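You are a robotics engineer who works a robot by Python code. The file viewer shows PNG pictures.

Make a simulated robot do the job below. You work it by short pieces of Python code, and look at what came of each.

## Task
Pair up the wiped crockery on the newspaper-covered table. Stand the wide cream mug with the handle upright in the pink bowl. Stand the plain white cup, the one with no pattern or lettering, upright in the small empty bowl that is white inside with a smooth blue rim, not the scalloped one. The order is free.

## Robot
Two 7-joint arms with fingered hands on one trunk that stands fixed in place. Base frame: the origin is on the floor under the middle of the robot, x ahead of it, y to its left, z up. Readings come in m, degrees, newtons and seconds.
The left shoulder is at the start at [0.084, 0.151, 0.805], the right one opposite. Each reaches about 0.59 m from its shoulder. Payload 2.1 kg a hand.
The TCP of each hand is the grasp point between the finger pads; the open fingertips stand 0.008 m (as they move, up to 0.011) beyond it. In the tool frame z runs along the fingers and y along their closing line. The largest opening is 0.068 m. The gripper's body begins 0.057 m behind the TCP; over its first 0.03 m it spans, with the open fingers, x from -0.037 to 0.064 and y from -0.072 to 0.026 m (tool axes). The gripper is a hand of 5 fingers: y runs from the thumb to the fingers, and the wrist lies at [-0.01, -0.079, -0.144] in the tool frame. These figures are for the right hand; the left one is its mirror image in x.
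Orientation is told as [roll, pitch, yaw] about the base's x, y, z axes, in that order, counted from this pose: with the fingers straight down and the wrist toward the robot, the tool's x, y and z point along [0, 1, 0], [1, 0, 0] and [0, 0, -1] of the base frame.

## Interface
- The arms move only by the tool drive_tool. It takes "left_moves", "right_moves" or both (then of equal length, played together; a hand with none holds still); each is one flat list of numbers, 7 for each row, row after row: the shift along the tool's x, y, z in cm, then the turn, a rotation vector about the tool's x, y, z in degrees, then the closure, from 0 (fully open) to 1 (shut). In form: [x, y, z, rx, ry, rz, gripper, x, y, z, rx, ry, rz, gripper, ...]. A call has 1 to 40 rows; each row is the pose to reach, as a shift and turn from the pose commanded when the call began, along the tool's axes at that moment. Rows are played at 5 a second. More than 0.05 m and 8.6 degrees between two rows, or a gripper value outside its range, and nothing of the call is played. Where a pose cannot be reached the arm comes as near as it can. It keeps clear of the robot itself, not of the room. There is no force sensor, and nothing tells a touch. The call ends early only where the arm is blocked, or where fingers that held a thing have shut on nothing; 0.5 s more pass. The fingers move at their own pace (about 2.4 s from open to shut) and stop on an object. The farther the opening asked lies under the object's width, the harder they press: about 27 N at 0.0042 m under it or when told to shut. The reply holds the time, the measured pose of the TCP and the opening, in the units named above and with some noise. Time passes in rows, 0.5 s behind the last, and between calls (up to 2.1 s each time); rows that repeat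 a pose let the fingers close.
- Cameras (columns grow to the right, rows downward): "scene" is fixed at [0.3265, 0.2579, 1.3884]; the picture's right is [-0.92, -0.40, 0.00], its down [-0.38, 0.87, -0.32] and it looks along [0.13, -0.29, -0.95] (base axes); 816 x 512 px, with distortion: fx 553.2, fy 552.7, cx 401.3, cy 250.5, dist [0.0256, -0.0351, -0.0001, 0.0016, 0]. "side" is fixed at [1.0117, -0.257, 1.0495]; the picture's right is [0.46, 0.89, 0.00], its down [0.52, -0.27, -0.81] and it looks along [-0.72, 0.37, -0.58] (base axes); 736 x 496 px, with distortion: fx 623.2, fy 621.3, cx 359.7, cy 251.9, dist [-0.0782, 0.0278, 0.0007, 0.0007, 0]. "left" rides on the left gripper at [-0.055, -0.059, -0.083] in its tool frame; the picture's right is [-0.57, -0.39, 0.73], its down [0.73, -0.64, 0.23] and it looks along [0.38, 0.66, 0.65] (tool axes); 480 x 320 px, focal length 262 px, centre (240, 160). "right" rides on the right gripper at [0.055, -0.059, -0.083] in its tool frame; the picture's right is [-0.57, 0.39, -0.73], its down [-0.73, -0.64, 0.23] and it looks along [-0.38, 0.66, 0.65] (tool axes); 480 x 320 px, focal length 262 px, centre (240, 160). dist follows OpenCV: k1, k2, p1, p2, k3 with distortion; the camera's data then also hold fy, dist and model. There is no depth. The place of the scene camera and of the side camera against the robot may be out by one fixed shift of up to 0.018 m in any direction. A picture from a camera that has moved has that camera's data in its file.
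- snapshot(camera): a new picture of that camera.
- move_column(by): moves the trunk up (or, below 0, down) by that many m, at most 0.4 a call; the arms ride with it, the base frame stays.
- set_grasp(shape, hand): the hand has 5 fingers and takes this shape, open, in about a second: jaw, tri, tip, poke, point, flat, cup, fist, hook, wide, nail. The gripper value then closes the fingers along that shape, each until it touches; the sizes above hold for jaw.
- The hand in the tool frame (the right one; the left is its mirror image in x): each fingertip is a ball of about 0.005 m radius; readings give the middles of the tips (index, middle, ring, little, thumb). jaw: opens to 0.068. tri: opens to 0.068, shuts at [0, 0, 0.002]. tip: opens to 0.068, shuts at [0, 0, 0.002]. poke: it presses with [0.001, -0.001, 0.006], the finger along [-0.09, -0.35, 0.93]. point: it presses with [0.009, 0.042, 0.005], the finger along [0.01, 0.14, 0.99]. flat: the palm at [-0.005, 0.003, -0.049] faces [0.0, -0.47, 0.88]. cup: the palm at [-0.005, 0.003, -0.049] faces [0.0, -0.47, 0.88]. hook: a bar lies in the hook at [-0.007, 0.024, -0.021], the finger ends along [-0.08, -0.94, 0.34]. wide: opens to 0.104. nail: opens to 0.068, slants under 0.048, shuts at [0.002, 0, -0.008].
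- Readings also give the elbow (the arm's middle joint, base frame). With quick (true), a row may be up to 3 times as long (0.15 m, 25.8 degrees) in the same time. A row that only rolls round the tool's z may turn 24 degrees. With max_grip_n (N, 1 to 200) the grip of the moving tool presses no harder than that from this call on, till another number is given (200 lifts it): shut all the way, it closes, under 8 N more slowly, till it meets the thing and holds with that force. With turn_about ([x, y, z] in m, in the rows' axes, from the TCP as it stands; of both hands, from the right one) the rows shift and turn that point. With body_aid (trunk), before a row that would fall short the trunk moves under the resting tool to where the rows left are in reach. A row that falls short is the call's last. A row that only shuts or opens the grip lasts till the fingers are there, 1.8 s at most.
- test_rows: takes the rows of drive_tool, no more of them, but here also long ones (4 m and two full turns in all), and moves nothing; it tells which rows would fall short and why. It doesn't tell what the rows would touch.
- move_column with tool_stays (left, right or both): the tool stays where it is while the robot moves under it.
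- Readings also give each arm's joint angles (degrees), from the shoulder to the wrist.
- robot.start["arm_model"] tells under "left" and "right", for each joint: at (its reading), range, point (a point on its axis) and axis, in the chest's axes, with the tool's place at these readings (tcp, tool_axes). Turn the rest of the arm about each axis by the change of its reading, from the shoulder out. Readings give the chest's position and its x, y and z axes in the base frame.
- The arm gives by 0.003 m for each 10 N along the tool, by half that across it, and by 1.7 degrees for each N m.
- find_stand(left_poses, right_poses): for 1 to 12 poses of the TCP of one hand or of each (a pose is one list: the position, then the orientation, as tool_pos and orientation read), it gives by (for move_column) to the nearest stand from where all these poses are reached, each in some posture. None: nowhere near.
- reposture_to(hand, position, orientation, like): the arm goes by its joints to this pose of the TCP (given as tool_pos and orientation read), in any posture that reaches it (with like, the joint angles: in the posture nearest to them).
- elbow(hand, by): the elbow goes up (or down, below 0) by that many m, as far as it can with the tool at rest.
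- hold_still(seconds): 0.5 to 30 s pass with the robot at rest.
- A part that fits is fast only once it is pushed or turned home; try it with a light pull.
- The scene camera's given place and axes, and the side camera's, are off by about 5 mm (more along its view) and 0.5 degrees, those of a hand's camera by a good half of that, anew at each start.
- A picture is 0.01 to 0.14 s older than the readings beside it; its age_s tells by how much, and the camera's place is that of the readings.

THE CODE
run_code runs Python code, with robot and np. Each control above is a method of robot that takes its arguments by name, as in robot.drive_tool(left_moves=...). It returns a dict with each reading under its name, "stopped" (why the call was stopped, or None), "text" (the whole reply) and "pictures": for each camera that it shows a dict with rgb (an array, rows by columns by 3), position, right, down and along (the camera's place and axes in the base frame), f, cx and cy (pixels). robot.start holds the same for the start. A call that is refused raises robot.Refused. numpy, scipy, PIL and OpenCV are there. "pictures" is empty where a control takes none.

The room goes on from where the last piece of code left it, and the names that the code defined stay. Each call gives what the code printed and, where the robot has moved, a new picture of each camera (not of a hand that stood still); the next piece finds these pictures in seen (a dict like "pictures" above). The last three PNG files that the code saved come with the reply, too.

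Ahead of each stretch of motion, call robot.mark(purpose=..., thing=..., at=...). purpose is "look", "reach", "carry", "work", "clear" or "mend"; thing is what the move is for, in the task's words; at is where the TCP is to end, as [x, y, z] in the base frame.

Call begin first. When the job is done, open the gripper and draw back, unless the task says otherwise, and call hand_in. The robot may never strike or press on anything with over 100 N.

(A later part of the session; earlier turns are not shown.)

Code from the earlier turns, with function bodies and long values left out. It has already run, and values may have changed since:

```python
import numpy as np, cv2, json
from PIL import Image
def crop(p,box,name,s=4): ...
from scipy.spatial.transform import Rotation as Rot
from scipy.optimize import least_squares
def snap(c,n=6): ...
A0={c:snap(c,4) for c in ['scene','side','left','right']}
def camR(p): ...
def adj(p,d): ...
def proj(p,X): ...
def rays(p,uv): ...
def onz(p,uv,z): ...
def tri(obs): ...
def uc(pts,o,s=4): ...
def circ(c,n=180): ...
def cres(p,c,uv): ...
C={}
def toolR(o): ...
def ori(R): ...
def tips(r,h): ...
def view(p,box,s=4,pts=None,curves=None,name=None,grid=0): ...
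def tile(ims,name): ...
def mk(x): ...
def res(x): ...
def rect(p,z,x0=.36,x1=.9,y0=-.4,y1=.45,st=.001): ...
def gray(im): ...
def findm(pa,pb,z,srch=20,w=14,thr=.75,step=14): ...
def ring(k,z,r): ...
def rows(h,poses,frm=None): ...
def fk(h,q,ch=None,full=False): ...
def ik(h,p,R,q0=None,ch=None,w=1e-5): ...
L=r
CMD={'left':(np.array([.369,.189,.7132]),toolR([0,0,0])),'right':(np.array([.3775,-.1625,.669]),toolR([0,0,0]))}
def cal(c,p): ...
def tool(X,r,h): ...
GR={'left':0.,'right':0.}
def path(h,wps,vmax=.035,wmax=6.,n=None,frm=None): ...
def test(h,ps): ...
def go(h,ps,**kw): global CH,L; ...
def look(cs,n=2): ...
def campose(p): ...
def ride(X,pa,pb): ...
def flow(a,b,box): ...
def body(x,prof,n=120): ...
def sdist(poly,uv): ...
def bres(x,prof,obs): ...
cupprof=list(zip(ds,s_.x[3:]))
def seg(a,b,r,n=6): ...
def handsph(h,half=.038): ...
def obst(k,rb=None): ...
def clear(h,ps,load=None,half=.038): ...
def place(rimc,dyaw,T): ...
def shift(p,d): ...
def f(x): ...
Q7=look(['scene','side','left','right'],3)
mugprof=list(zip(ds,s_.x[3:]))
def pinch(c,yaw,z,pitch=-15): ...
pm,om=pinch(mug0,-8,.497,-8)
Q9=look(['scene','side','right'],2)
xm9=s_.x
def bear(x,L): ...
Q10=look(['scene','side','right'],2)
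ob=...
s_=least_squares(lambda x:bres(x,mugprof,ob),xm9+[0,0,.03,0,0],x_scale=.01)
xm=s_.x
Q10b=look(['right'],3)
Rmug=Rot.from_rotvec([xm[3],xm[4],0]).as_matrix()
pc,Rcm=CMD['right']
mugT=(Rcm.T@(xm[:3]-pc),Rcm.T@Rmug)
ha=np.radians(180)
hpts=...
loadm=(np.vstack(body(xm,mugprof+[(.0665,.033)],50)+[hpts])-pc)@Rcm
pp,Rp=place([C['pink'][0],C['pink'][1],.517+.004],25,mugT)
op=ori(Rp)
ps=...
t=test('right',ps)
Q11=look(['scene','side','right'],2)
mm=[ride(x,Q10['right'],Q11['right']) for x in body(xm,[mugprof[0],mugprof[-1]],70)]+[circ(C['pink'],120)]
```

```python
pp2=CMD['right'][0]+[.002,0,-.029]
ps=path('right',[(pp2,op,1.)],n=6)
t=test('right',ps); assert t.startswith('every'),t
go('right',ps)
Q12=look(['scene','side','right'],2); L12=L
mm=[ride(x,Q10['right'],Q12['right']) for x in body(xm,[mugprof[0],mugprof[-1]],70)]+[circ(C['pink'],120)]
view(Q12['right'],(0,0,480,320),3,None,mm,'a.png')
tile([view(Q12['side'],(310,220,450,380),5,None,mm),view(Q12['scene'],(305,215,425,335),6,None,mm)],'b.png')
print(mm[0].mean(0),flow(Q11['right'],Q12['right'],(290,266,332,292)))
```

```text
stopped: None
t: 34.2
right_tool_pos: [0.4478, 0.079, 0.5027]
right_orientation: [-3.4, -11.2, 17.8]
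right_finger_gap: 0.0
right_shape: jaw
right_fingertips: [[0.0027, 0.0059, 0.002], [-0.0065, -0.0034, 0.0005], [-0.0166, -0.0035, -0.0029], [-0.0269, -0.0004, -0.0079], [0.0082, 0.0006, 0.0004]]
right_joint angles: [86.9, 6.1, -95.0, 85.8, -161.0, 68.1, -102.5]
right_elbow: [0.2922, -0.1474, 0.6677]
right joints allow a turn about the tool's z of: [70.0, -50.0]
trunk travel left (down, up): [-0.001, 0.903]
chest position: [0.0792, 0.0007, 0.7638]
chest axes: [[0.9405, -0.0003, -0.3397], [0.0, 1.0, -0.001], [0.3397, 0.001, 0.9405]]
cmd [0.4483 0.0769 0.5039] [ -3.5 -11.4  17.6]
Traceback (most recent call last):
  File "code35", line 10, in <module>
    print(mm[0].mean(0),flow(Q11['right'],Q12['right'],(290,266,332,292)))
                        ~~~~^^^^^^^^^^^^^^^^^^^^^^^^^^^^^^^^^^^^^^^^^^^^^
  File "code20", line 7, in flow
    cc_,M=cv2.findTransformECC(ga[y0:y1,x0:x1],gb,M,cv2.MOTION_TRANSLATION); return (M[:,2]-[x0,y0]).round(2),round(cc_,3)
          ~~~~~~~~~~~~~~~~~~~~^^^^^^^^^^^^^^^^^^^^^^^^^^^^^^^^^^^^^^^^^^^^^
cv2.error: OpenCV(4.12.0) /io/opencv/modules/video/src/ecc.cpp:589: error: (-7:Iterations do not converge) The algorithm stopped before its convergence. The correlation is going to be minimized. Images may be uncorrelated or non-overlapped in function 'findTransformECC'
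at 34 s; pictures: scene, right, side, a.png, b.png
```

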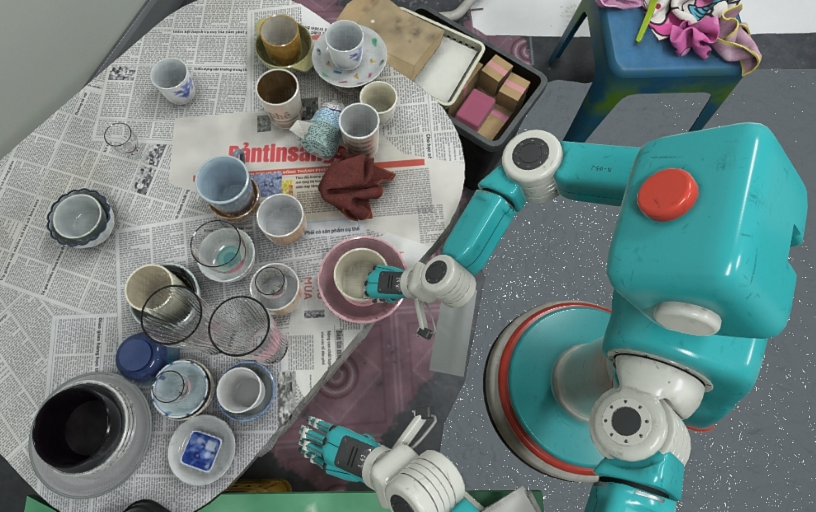

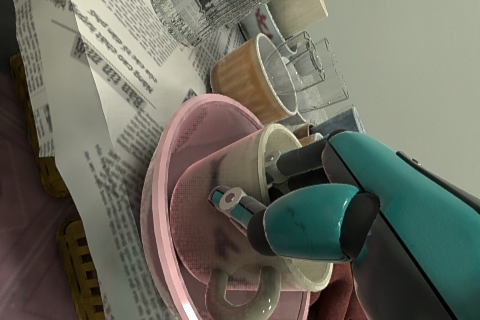

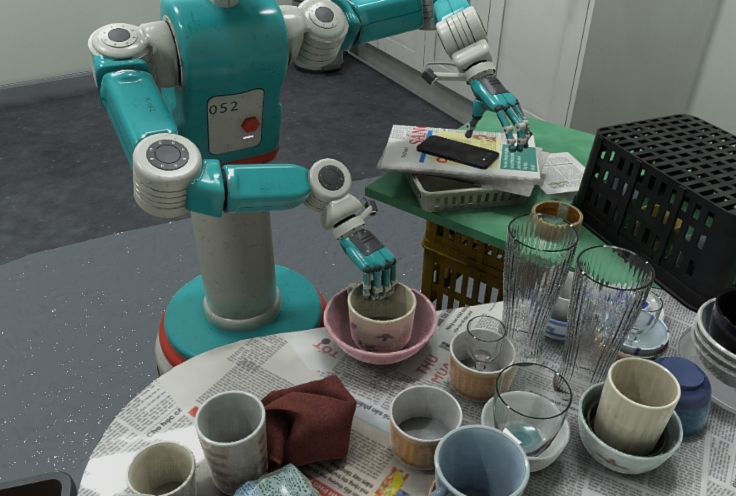

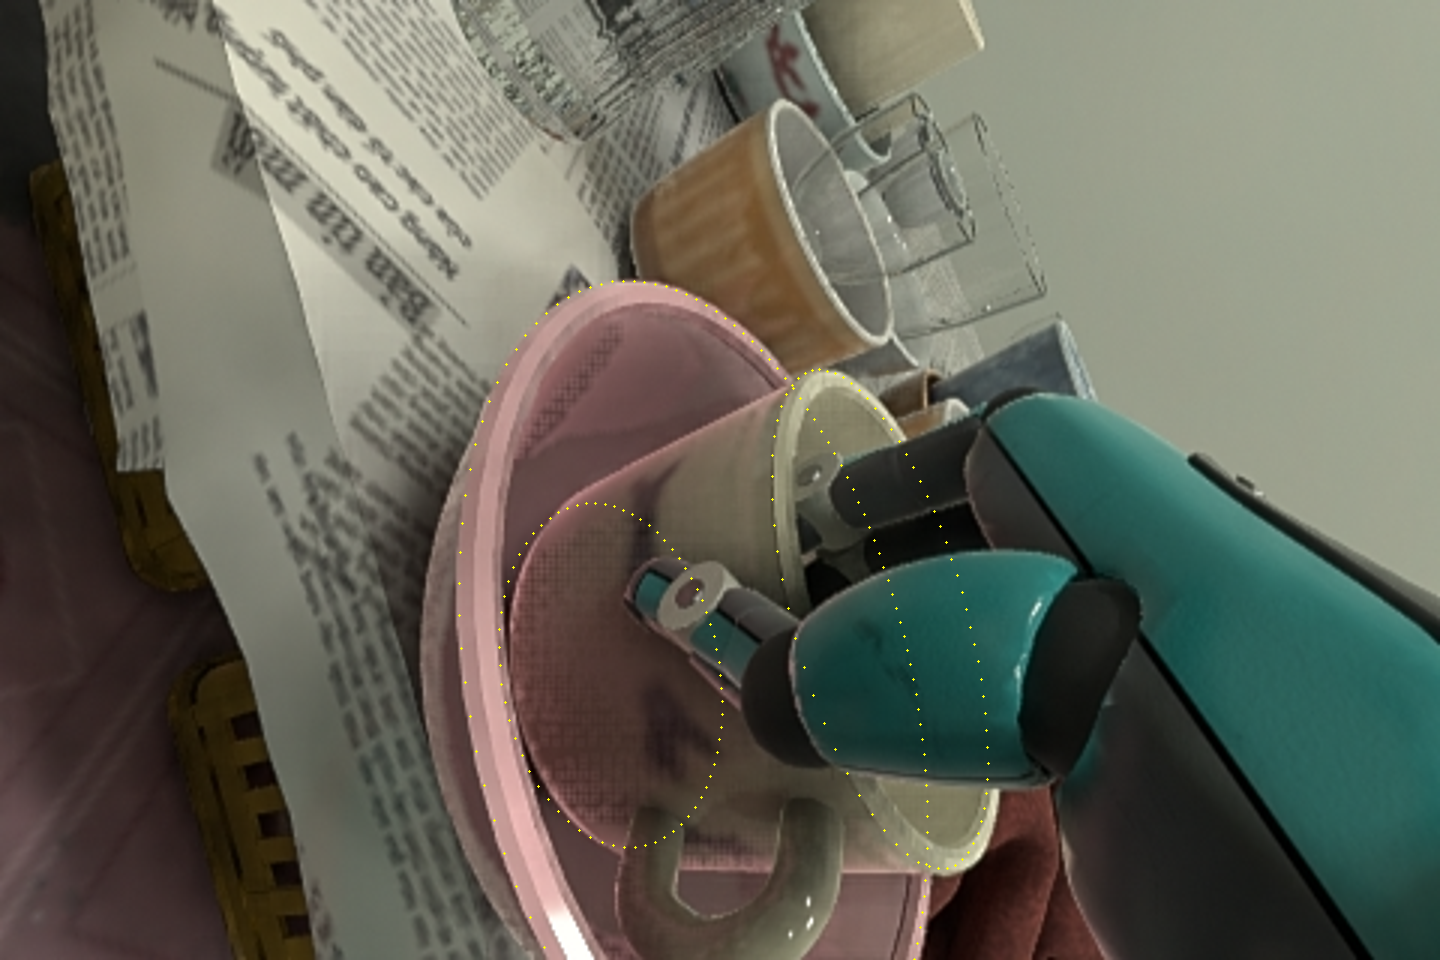

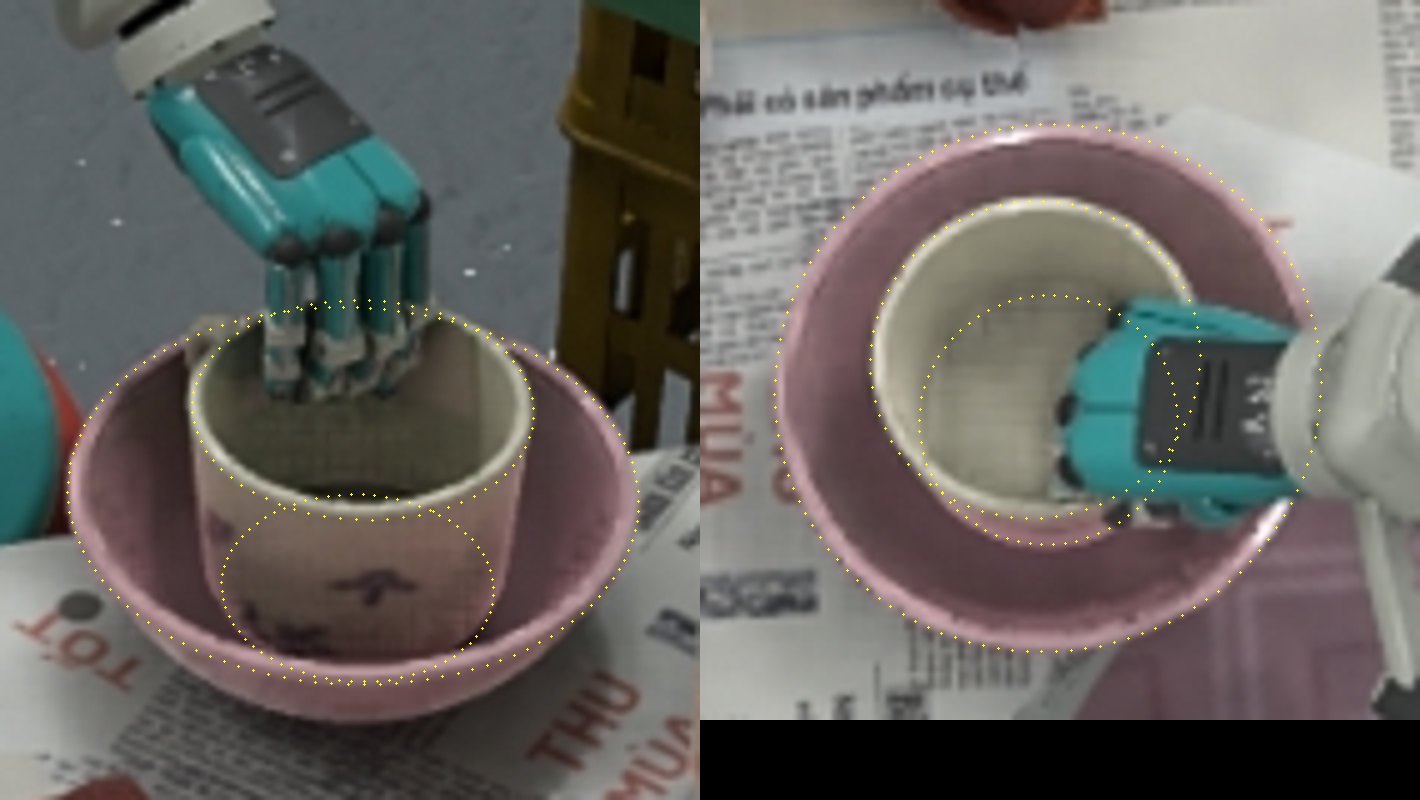

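```python
homeR=[.385,-.06,.66]
side_=-Rp[:,0]*.004-Rp[:,1]*.002; side_[2]=0
GR['right']=.5
up=[(pp2+side_*.6+[0,0,.004],Rp,.5),(pp2+side_+[0,0,.014],Rp,.5),(pp2+side_+[0,0,.030],Rp,.5),(pp2+side_+[0,0,.05],Rp,.5)]
a0=up[-1][0]; a1=a0+[0,0,.05]; a2=np.array(homeR); oh=np.array([0,-5,8])
for u in(.18,.37,.55,.71,.84,.94,1.):
    up.append(((1-u)**2*a0+2*u*(1-u)*a1+u*u*a2,toolR(op*(1-u)+oh*u),.5*(1-u)))
ps=[(pp2,Rp,.5)]+up
t=test('right',ps); print(t,np.linalg.norm(np.diff([p for p,_,_ in ps],axis=0),axis=1).round(3)); assert t.startswith('every'),t
robot.mark(purpose='clear',thing='wide cream mug with the handle',at=homeR)
go('right',ps)
Q13=look(['scene','side','right','left'],3)
tile([view(Q13['side'],(310,240,450,380),5),view(Q13['scene'],(305,215,425,335),6)],'a.png')
d=np.abs(Q13['scene']['rgb'].astype(int)-A0['scene']['rgb']).max(2)
tile([Image.fromarray(np.clip(d*3,0,255).astype(np.uint8)).convert('RGB'),Image.fromarray(Q13['left']['rgb'])],'b.png')
```

```text
every row is in reach
right fingertips at the last pose, as now bent (base frame): [[0.39, -0.056, 0.658], [0.383, -0.067, 0.658], [0.383, -0.078, 0.662], [0.387, -0.087, 0.667], [0.384, -0.052, 0.66]] [0.005 0.01  0.016 0.02  0.019 0.025 0.031 0.034 0.033 0.028 0.018]
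stopped: None
t: 38.1
right_tool_pos: [0.3864, -0.0607, 0.6604]
right_orientation: [-0.1, -5.1, 8.1]
right_finger_gap: 0.0642
right_shape: jaw
right_fingertips: [[0.0045, 0.036, 0.0043], [-0.007, 0.0387, 0.0031], [-0.0187, 0.039, 0.0003], [-0.0286, 0.0357, -0.0123], [-0.0003, -0.0388, 0.0011]]
right_joint angles: [104.7, 42.2, -72.9, 133.1, -125.3, 94.7, -103.7]
right_elbow: [0.2737, -0.2801, 0.749]
right joints allow a turn about the tool's z of: [300.0, -50.0]
trunk travel left (down, up): [-0.001, 0.903]
chest position: [0.0791, 0.0003, 0.7638]
chest axes: [[0.9406, -0.0002, -0.3396], [0.0, 1.0, -0.0005], [0.3396, 0.0005, 0.9406]]
cmd [ 0.385 -0.06   0.66 ] [-0. -5.  8.]
at 38 s; pictures: scene, right, side, a.png, b.png
```

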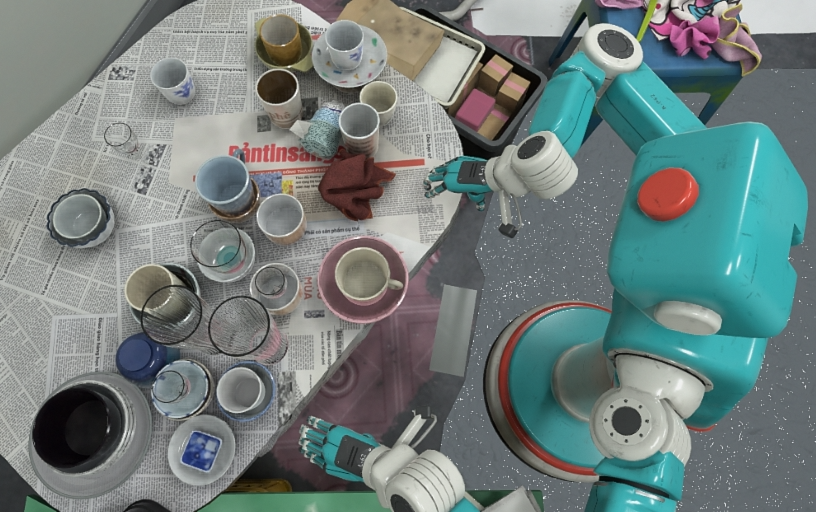

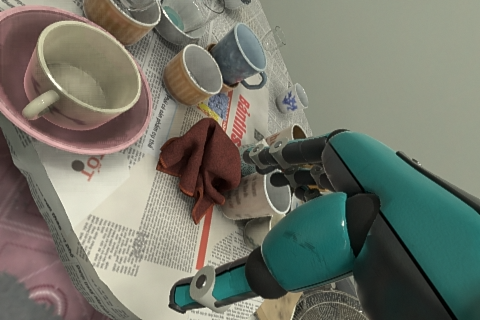

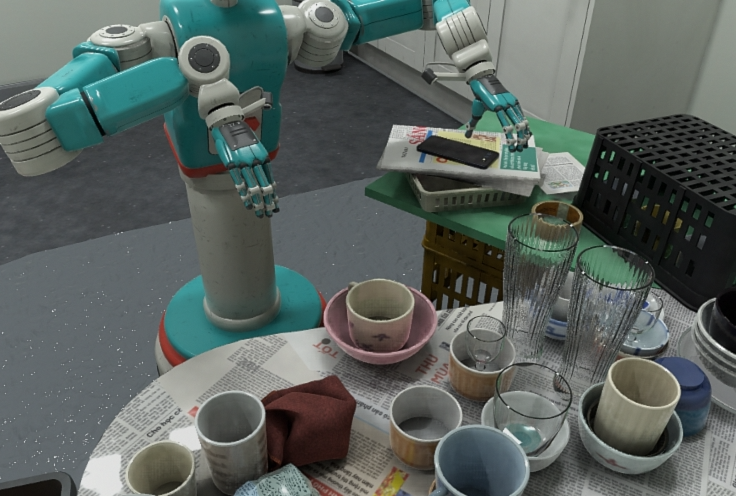

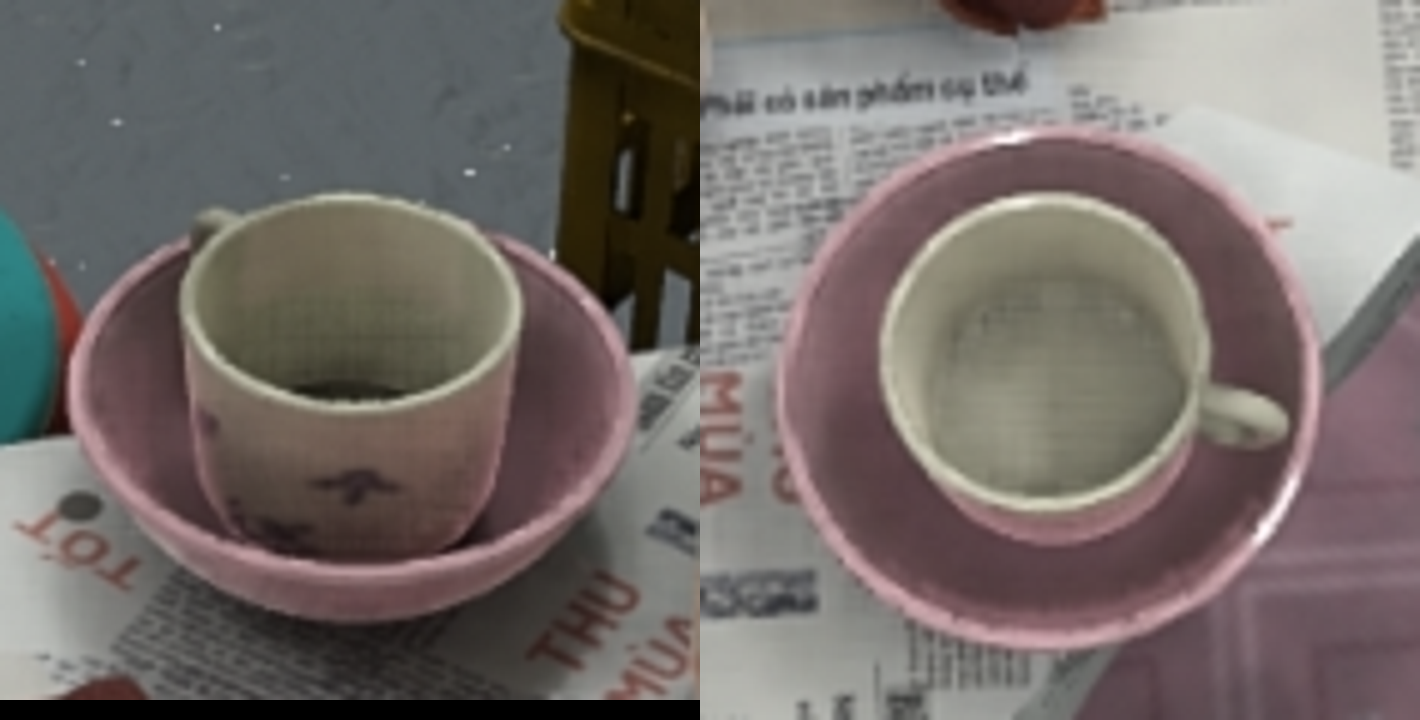

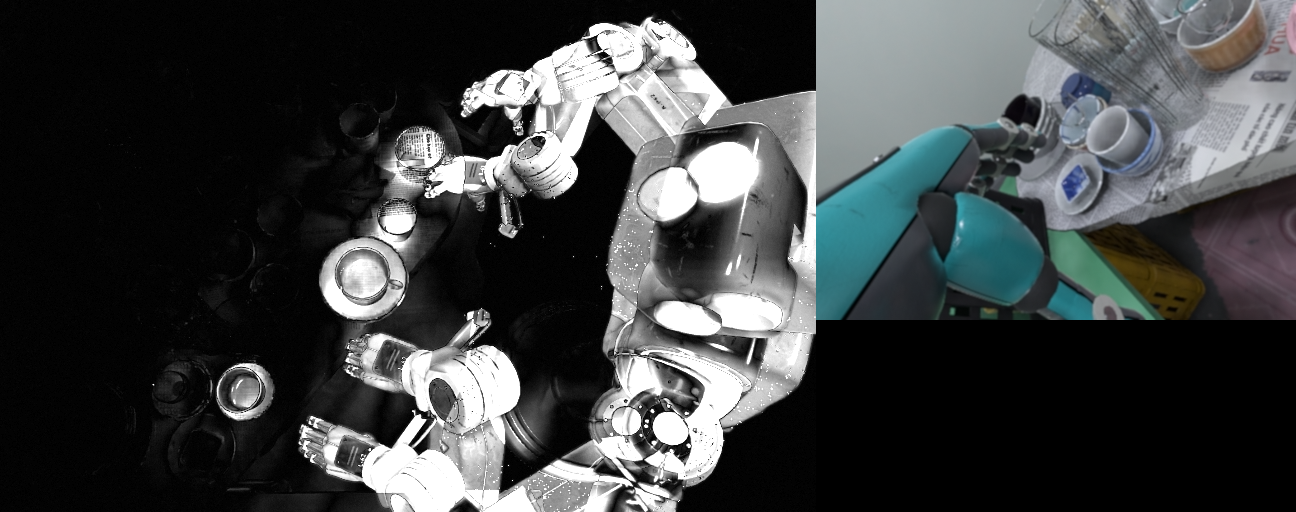

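```python
ob=[(Q13['side'],'rim',uc([(181,305),(523,303),(352,194),(355,415)],(310,240),5)),
(Q13['side'],'sil',uc([(196,450),(505,450),(225,525),(470,530)],(310,240),5)),
(Q13['scene'],'rim',uc([(180,355),(511,350),(345,192),(342,512)],(305,215),6)),
(Q13['scene'],'sil',uc([(350,545)],(305,215),6))]
s_=least_squares(lambda x:bres(x,mugprof,ob),np.r_[.48,.06,.523,0,0],x_scale=.01); print('mug',s_.x[:3].round(4),np.degrees(s_.x[3:]).round(1),'bowl',C['pink'][:2].round(4),np.abs(s_.fun).max().round(1))
ob=[(Q7['scene'],'rim',uc([(257,500),(462,492),(362,392),(355,598)],(160,280),4.5)),
(Q7['left'],'rim',uc([(317,220),(513,135),(455,70),(378,290),(475,228)],(200,90),4.5)),
(Q7['left'],'sil',uc([(570,175),(450,325)],(200,90),4.5))]
s_=least_squares(lambda x:bres(x,cupprof,ob),np.r_[.568,.295,.524,0,0],x_scale=.01); print('cup',s_.x[:3].round(4),np.degrees(s_.x[3:]).round(1),'bowl',C['blue'][:2].round(4),np.abs(s_.fun).max().round(1))
print('cup since release',flow(Q7['scene'],Q13['scene'],(215,360,278,424)))
```

```text
mug [0.4795 0.0589 0.5244] [ 0.8 -0.2] bowl [0.4797 0.0601] 0.5
cup [0.5678 0.2968 0.5259] [ 1.3 -1. ] bowl [0.5665 0.2946] 0.8
cup since release (array([-0.02, -0.  ]), 0.997)
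at 38 s; pictures: none, as the robot has not moved
```

Request:
hand_in()

```text
Handed in.
```

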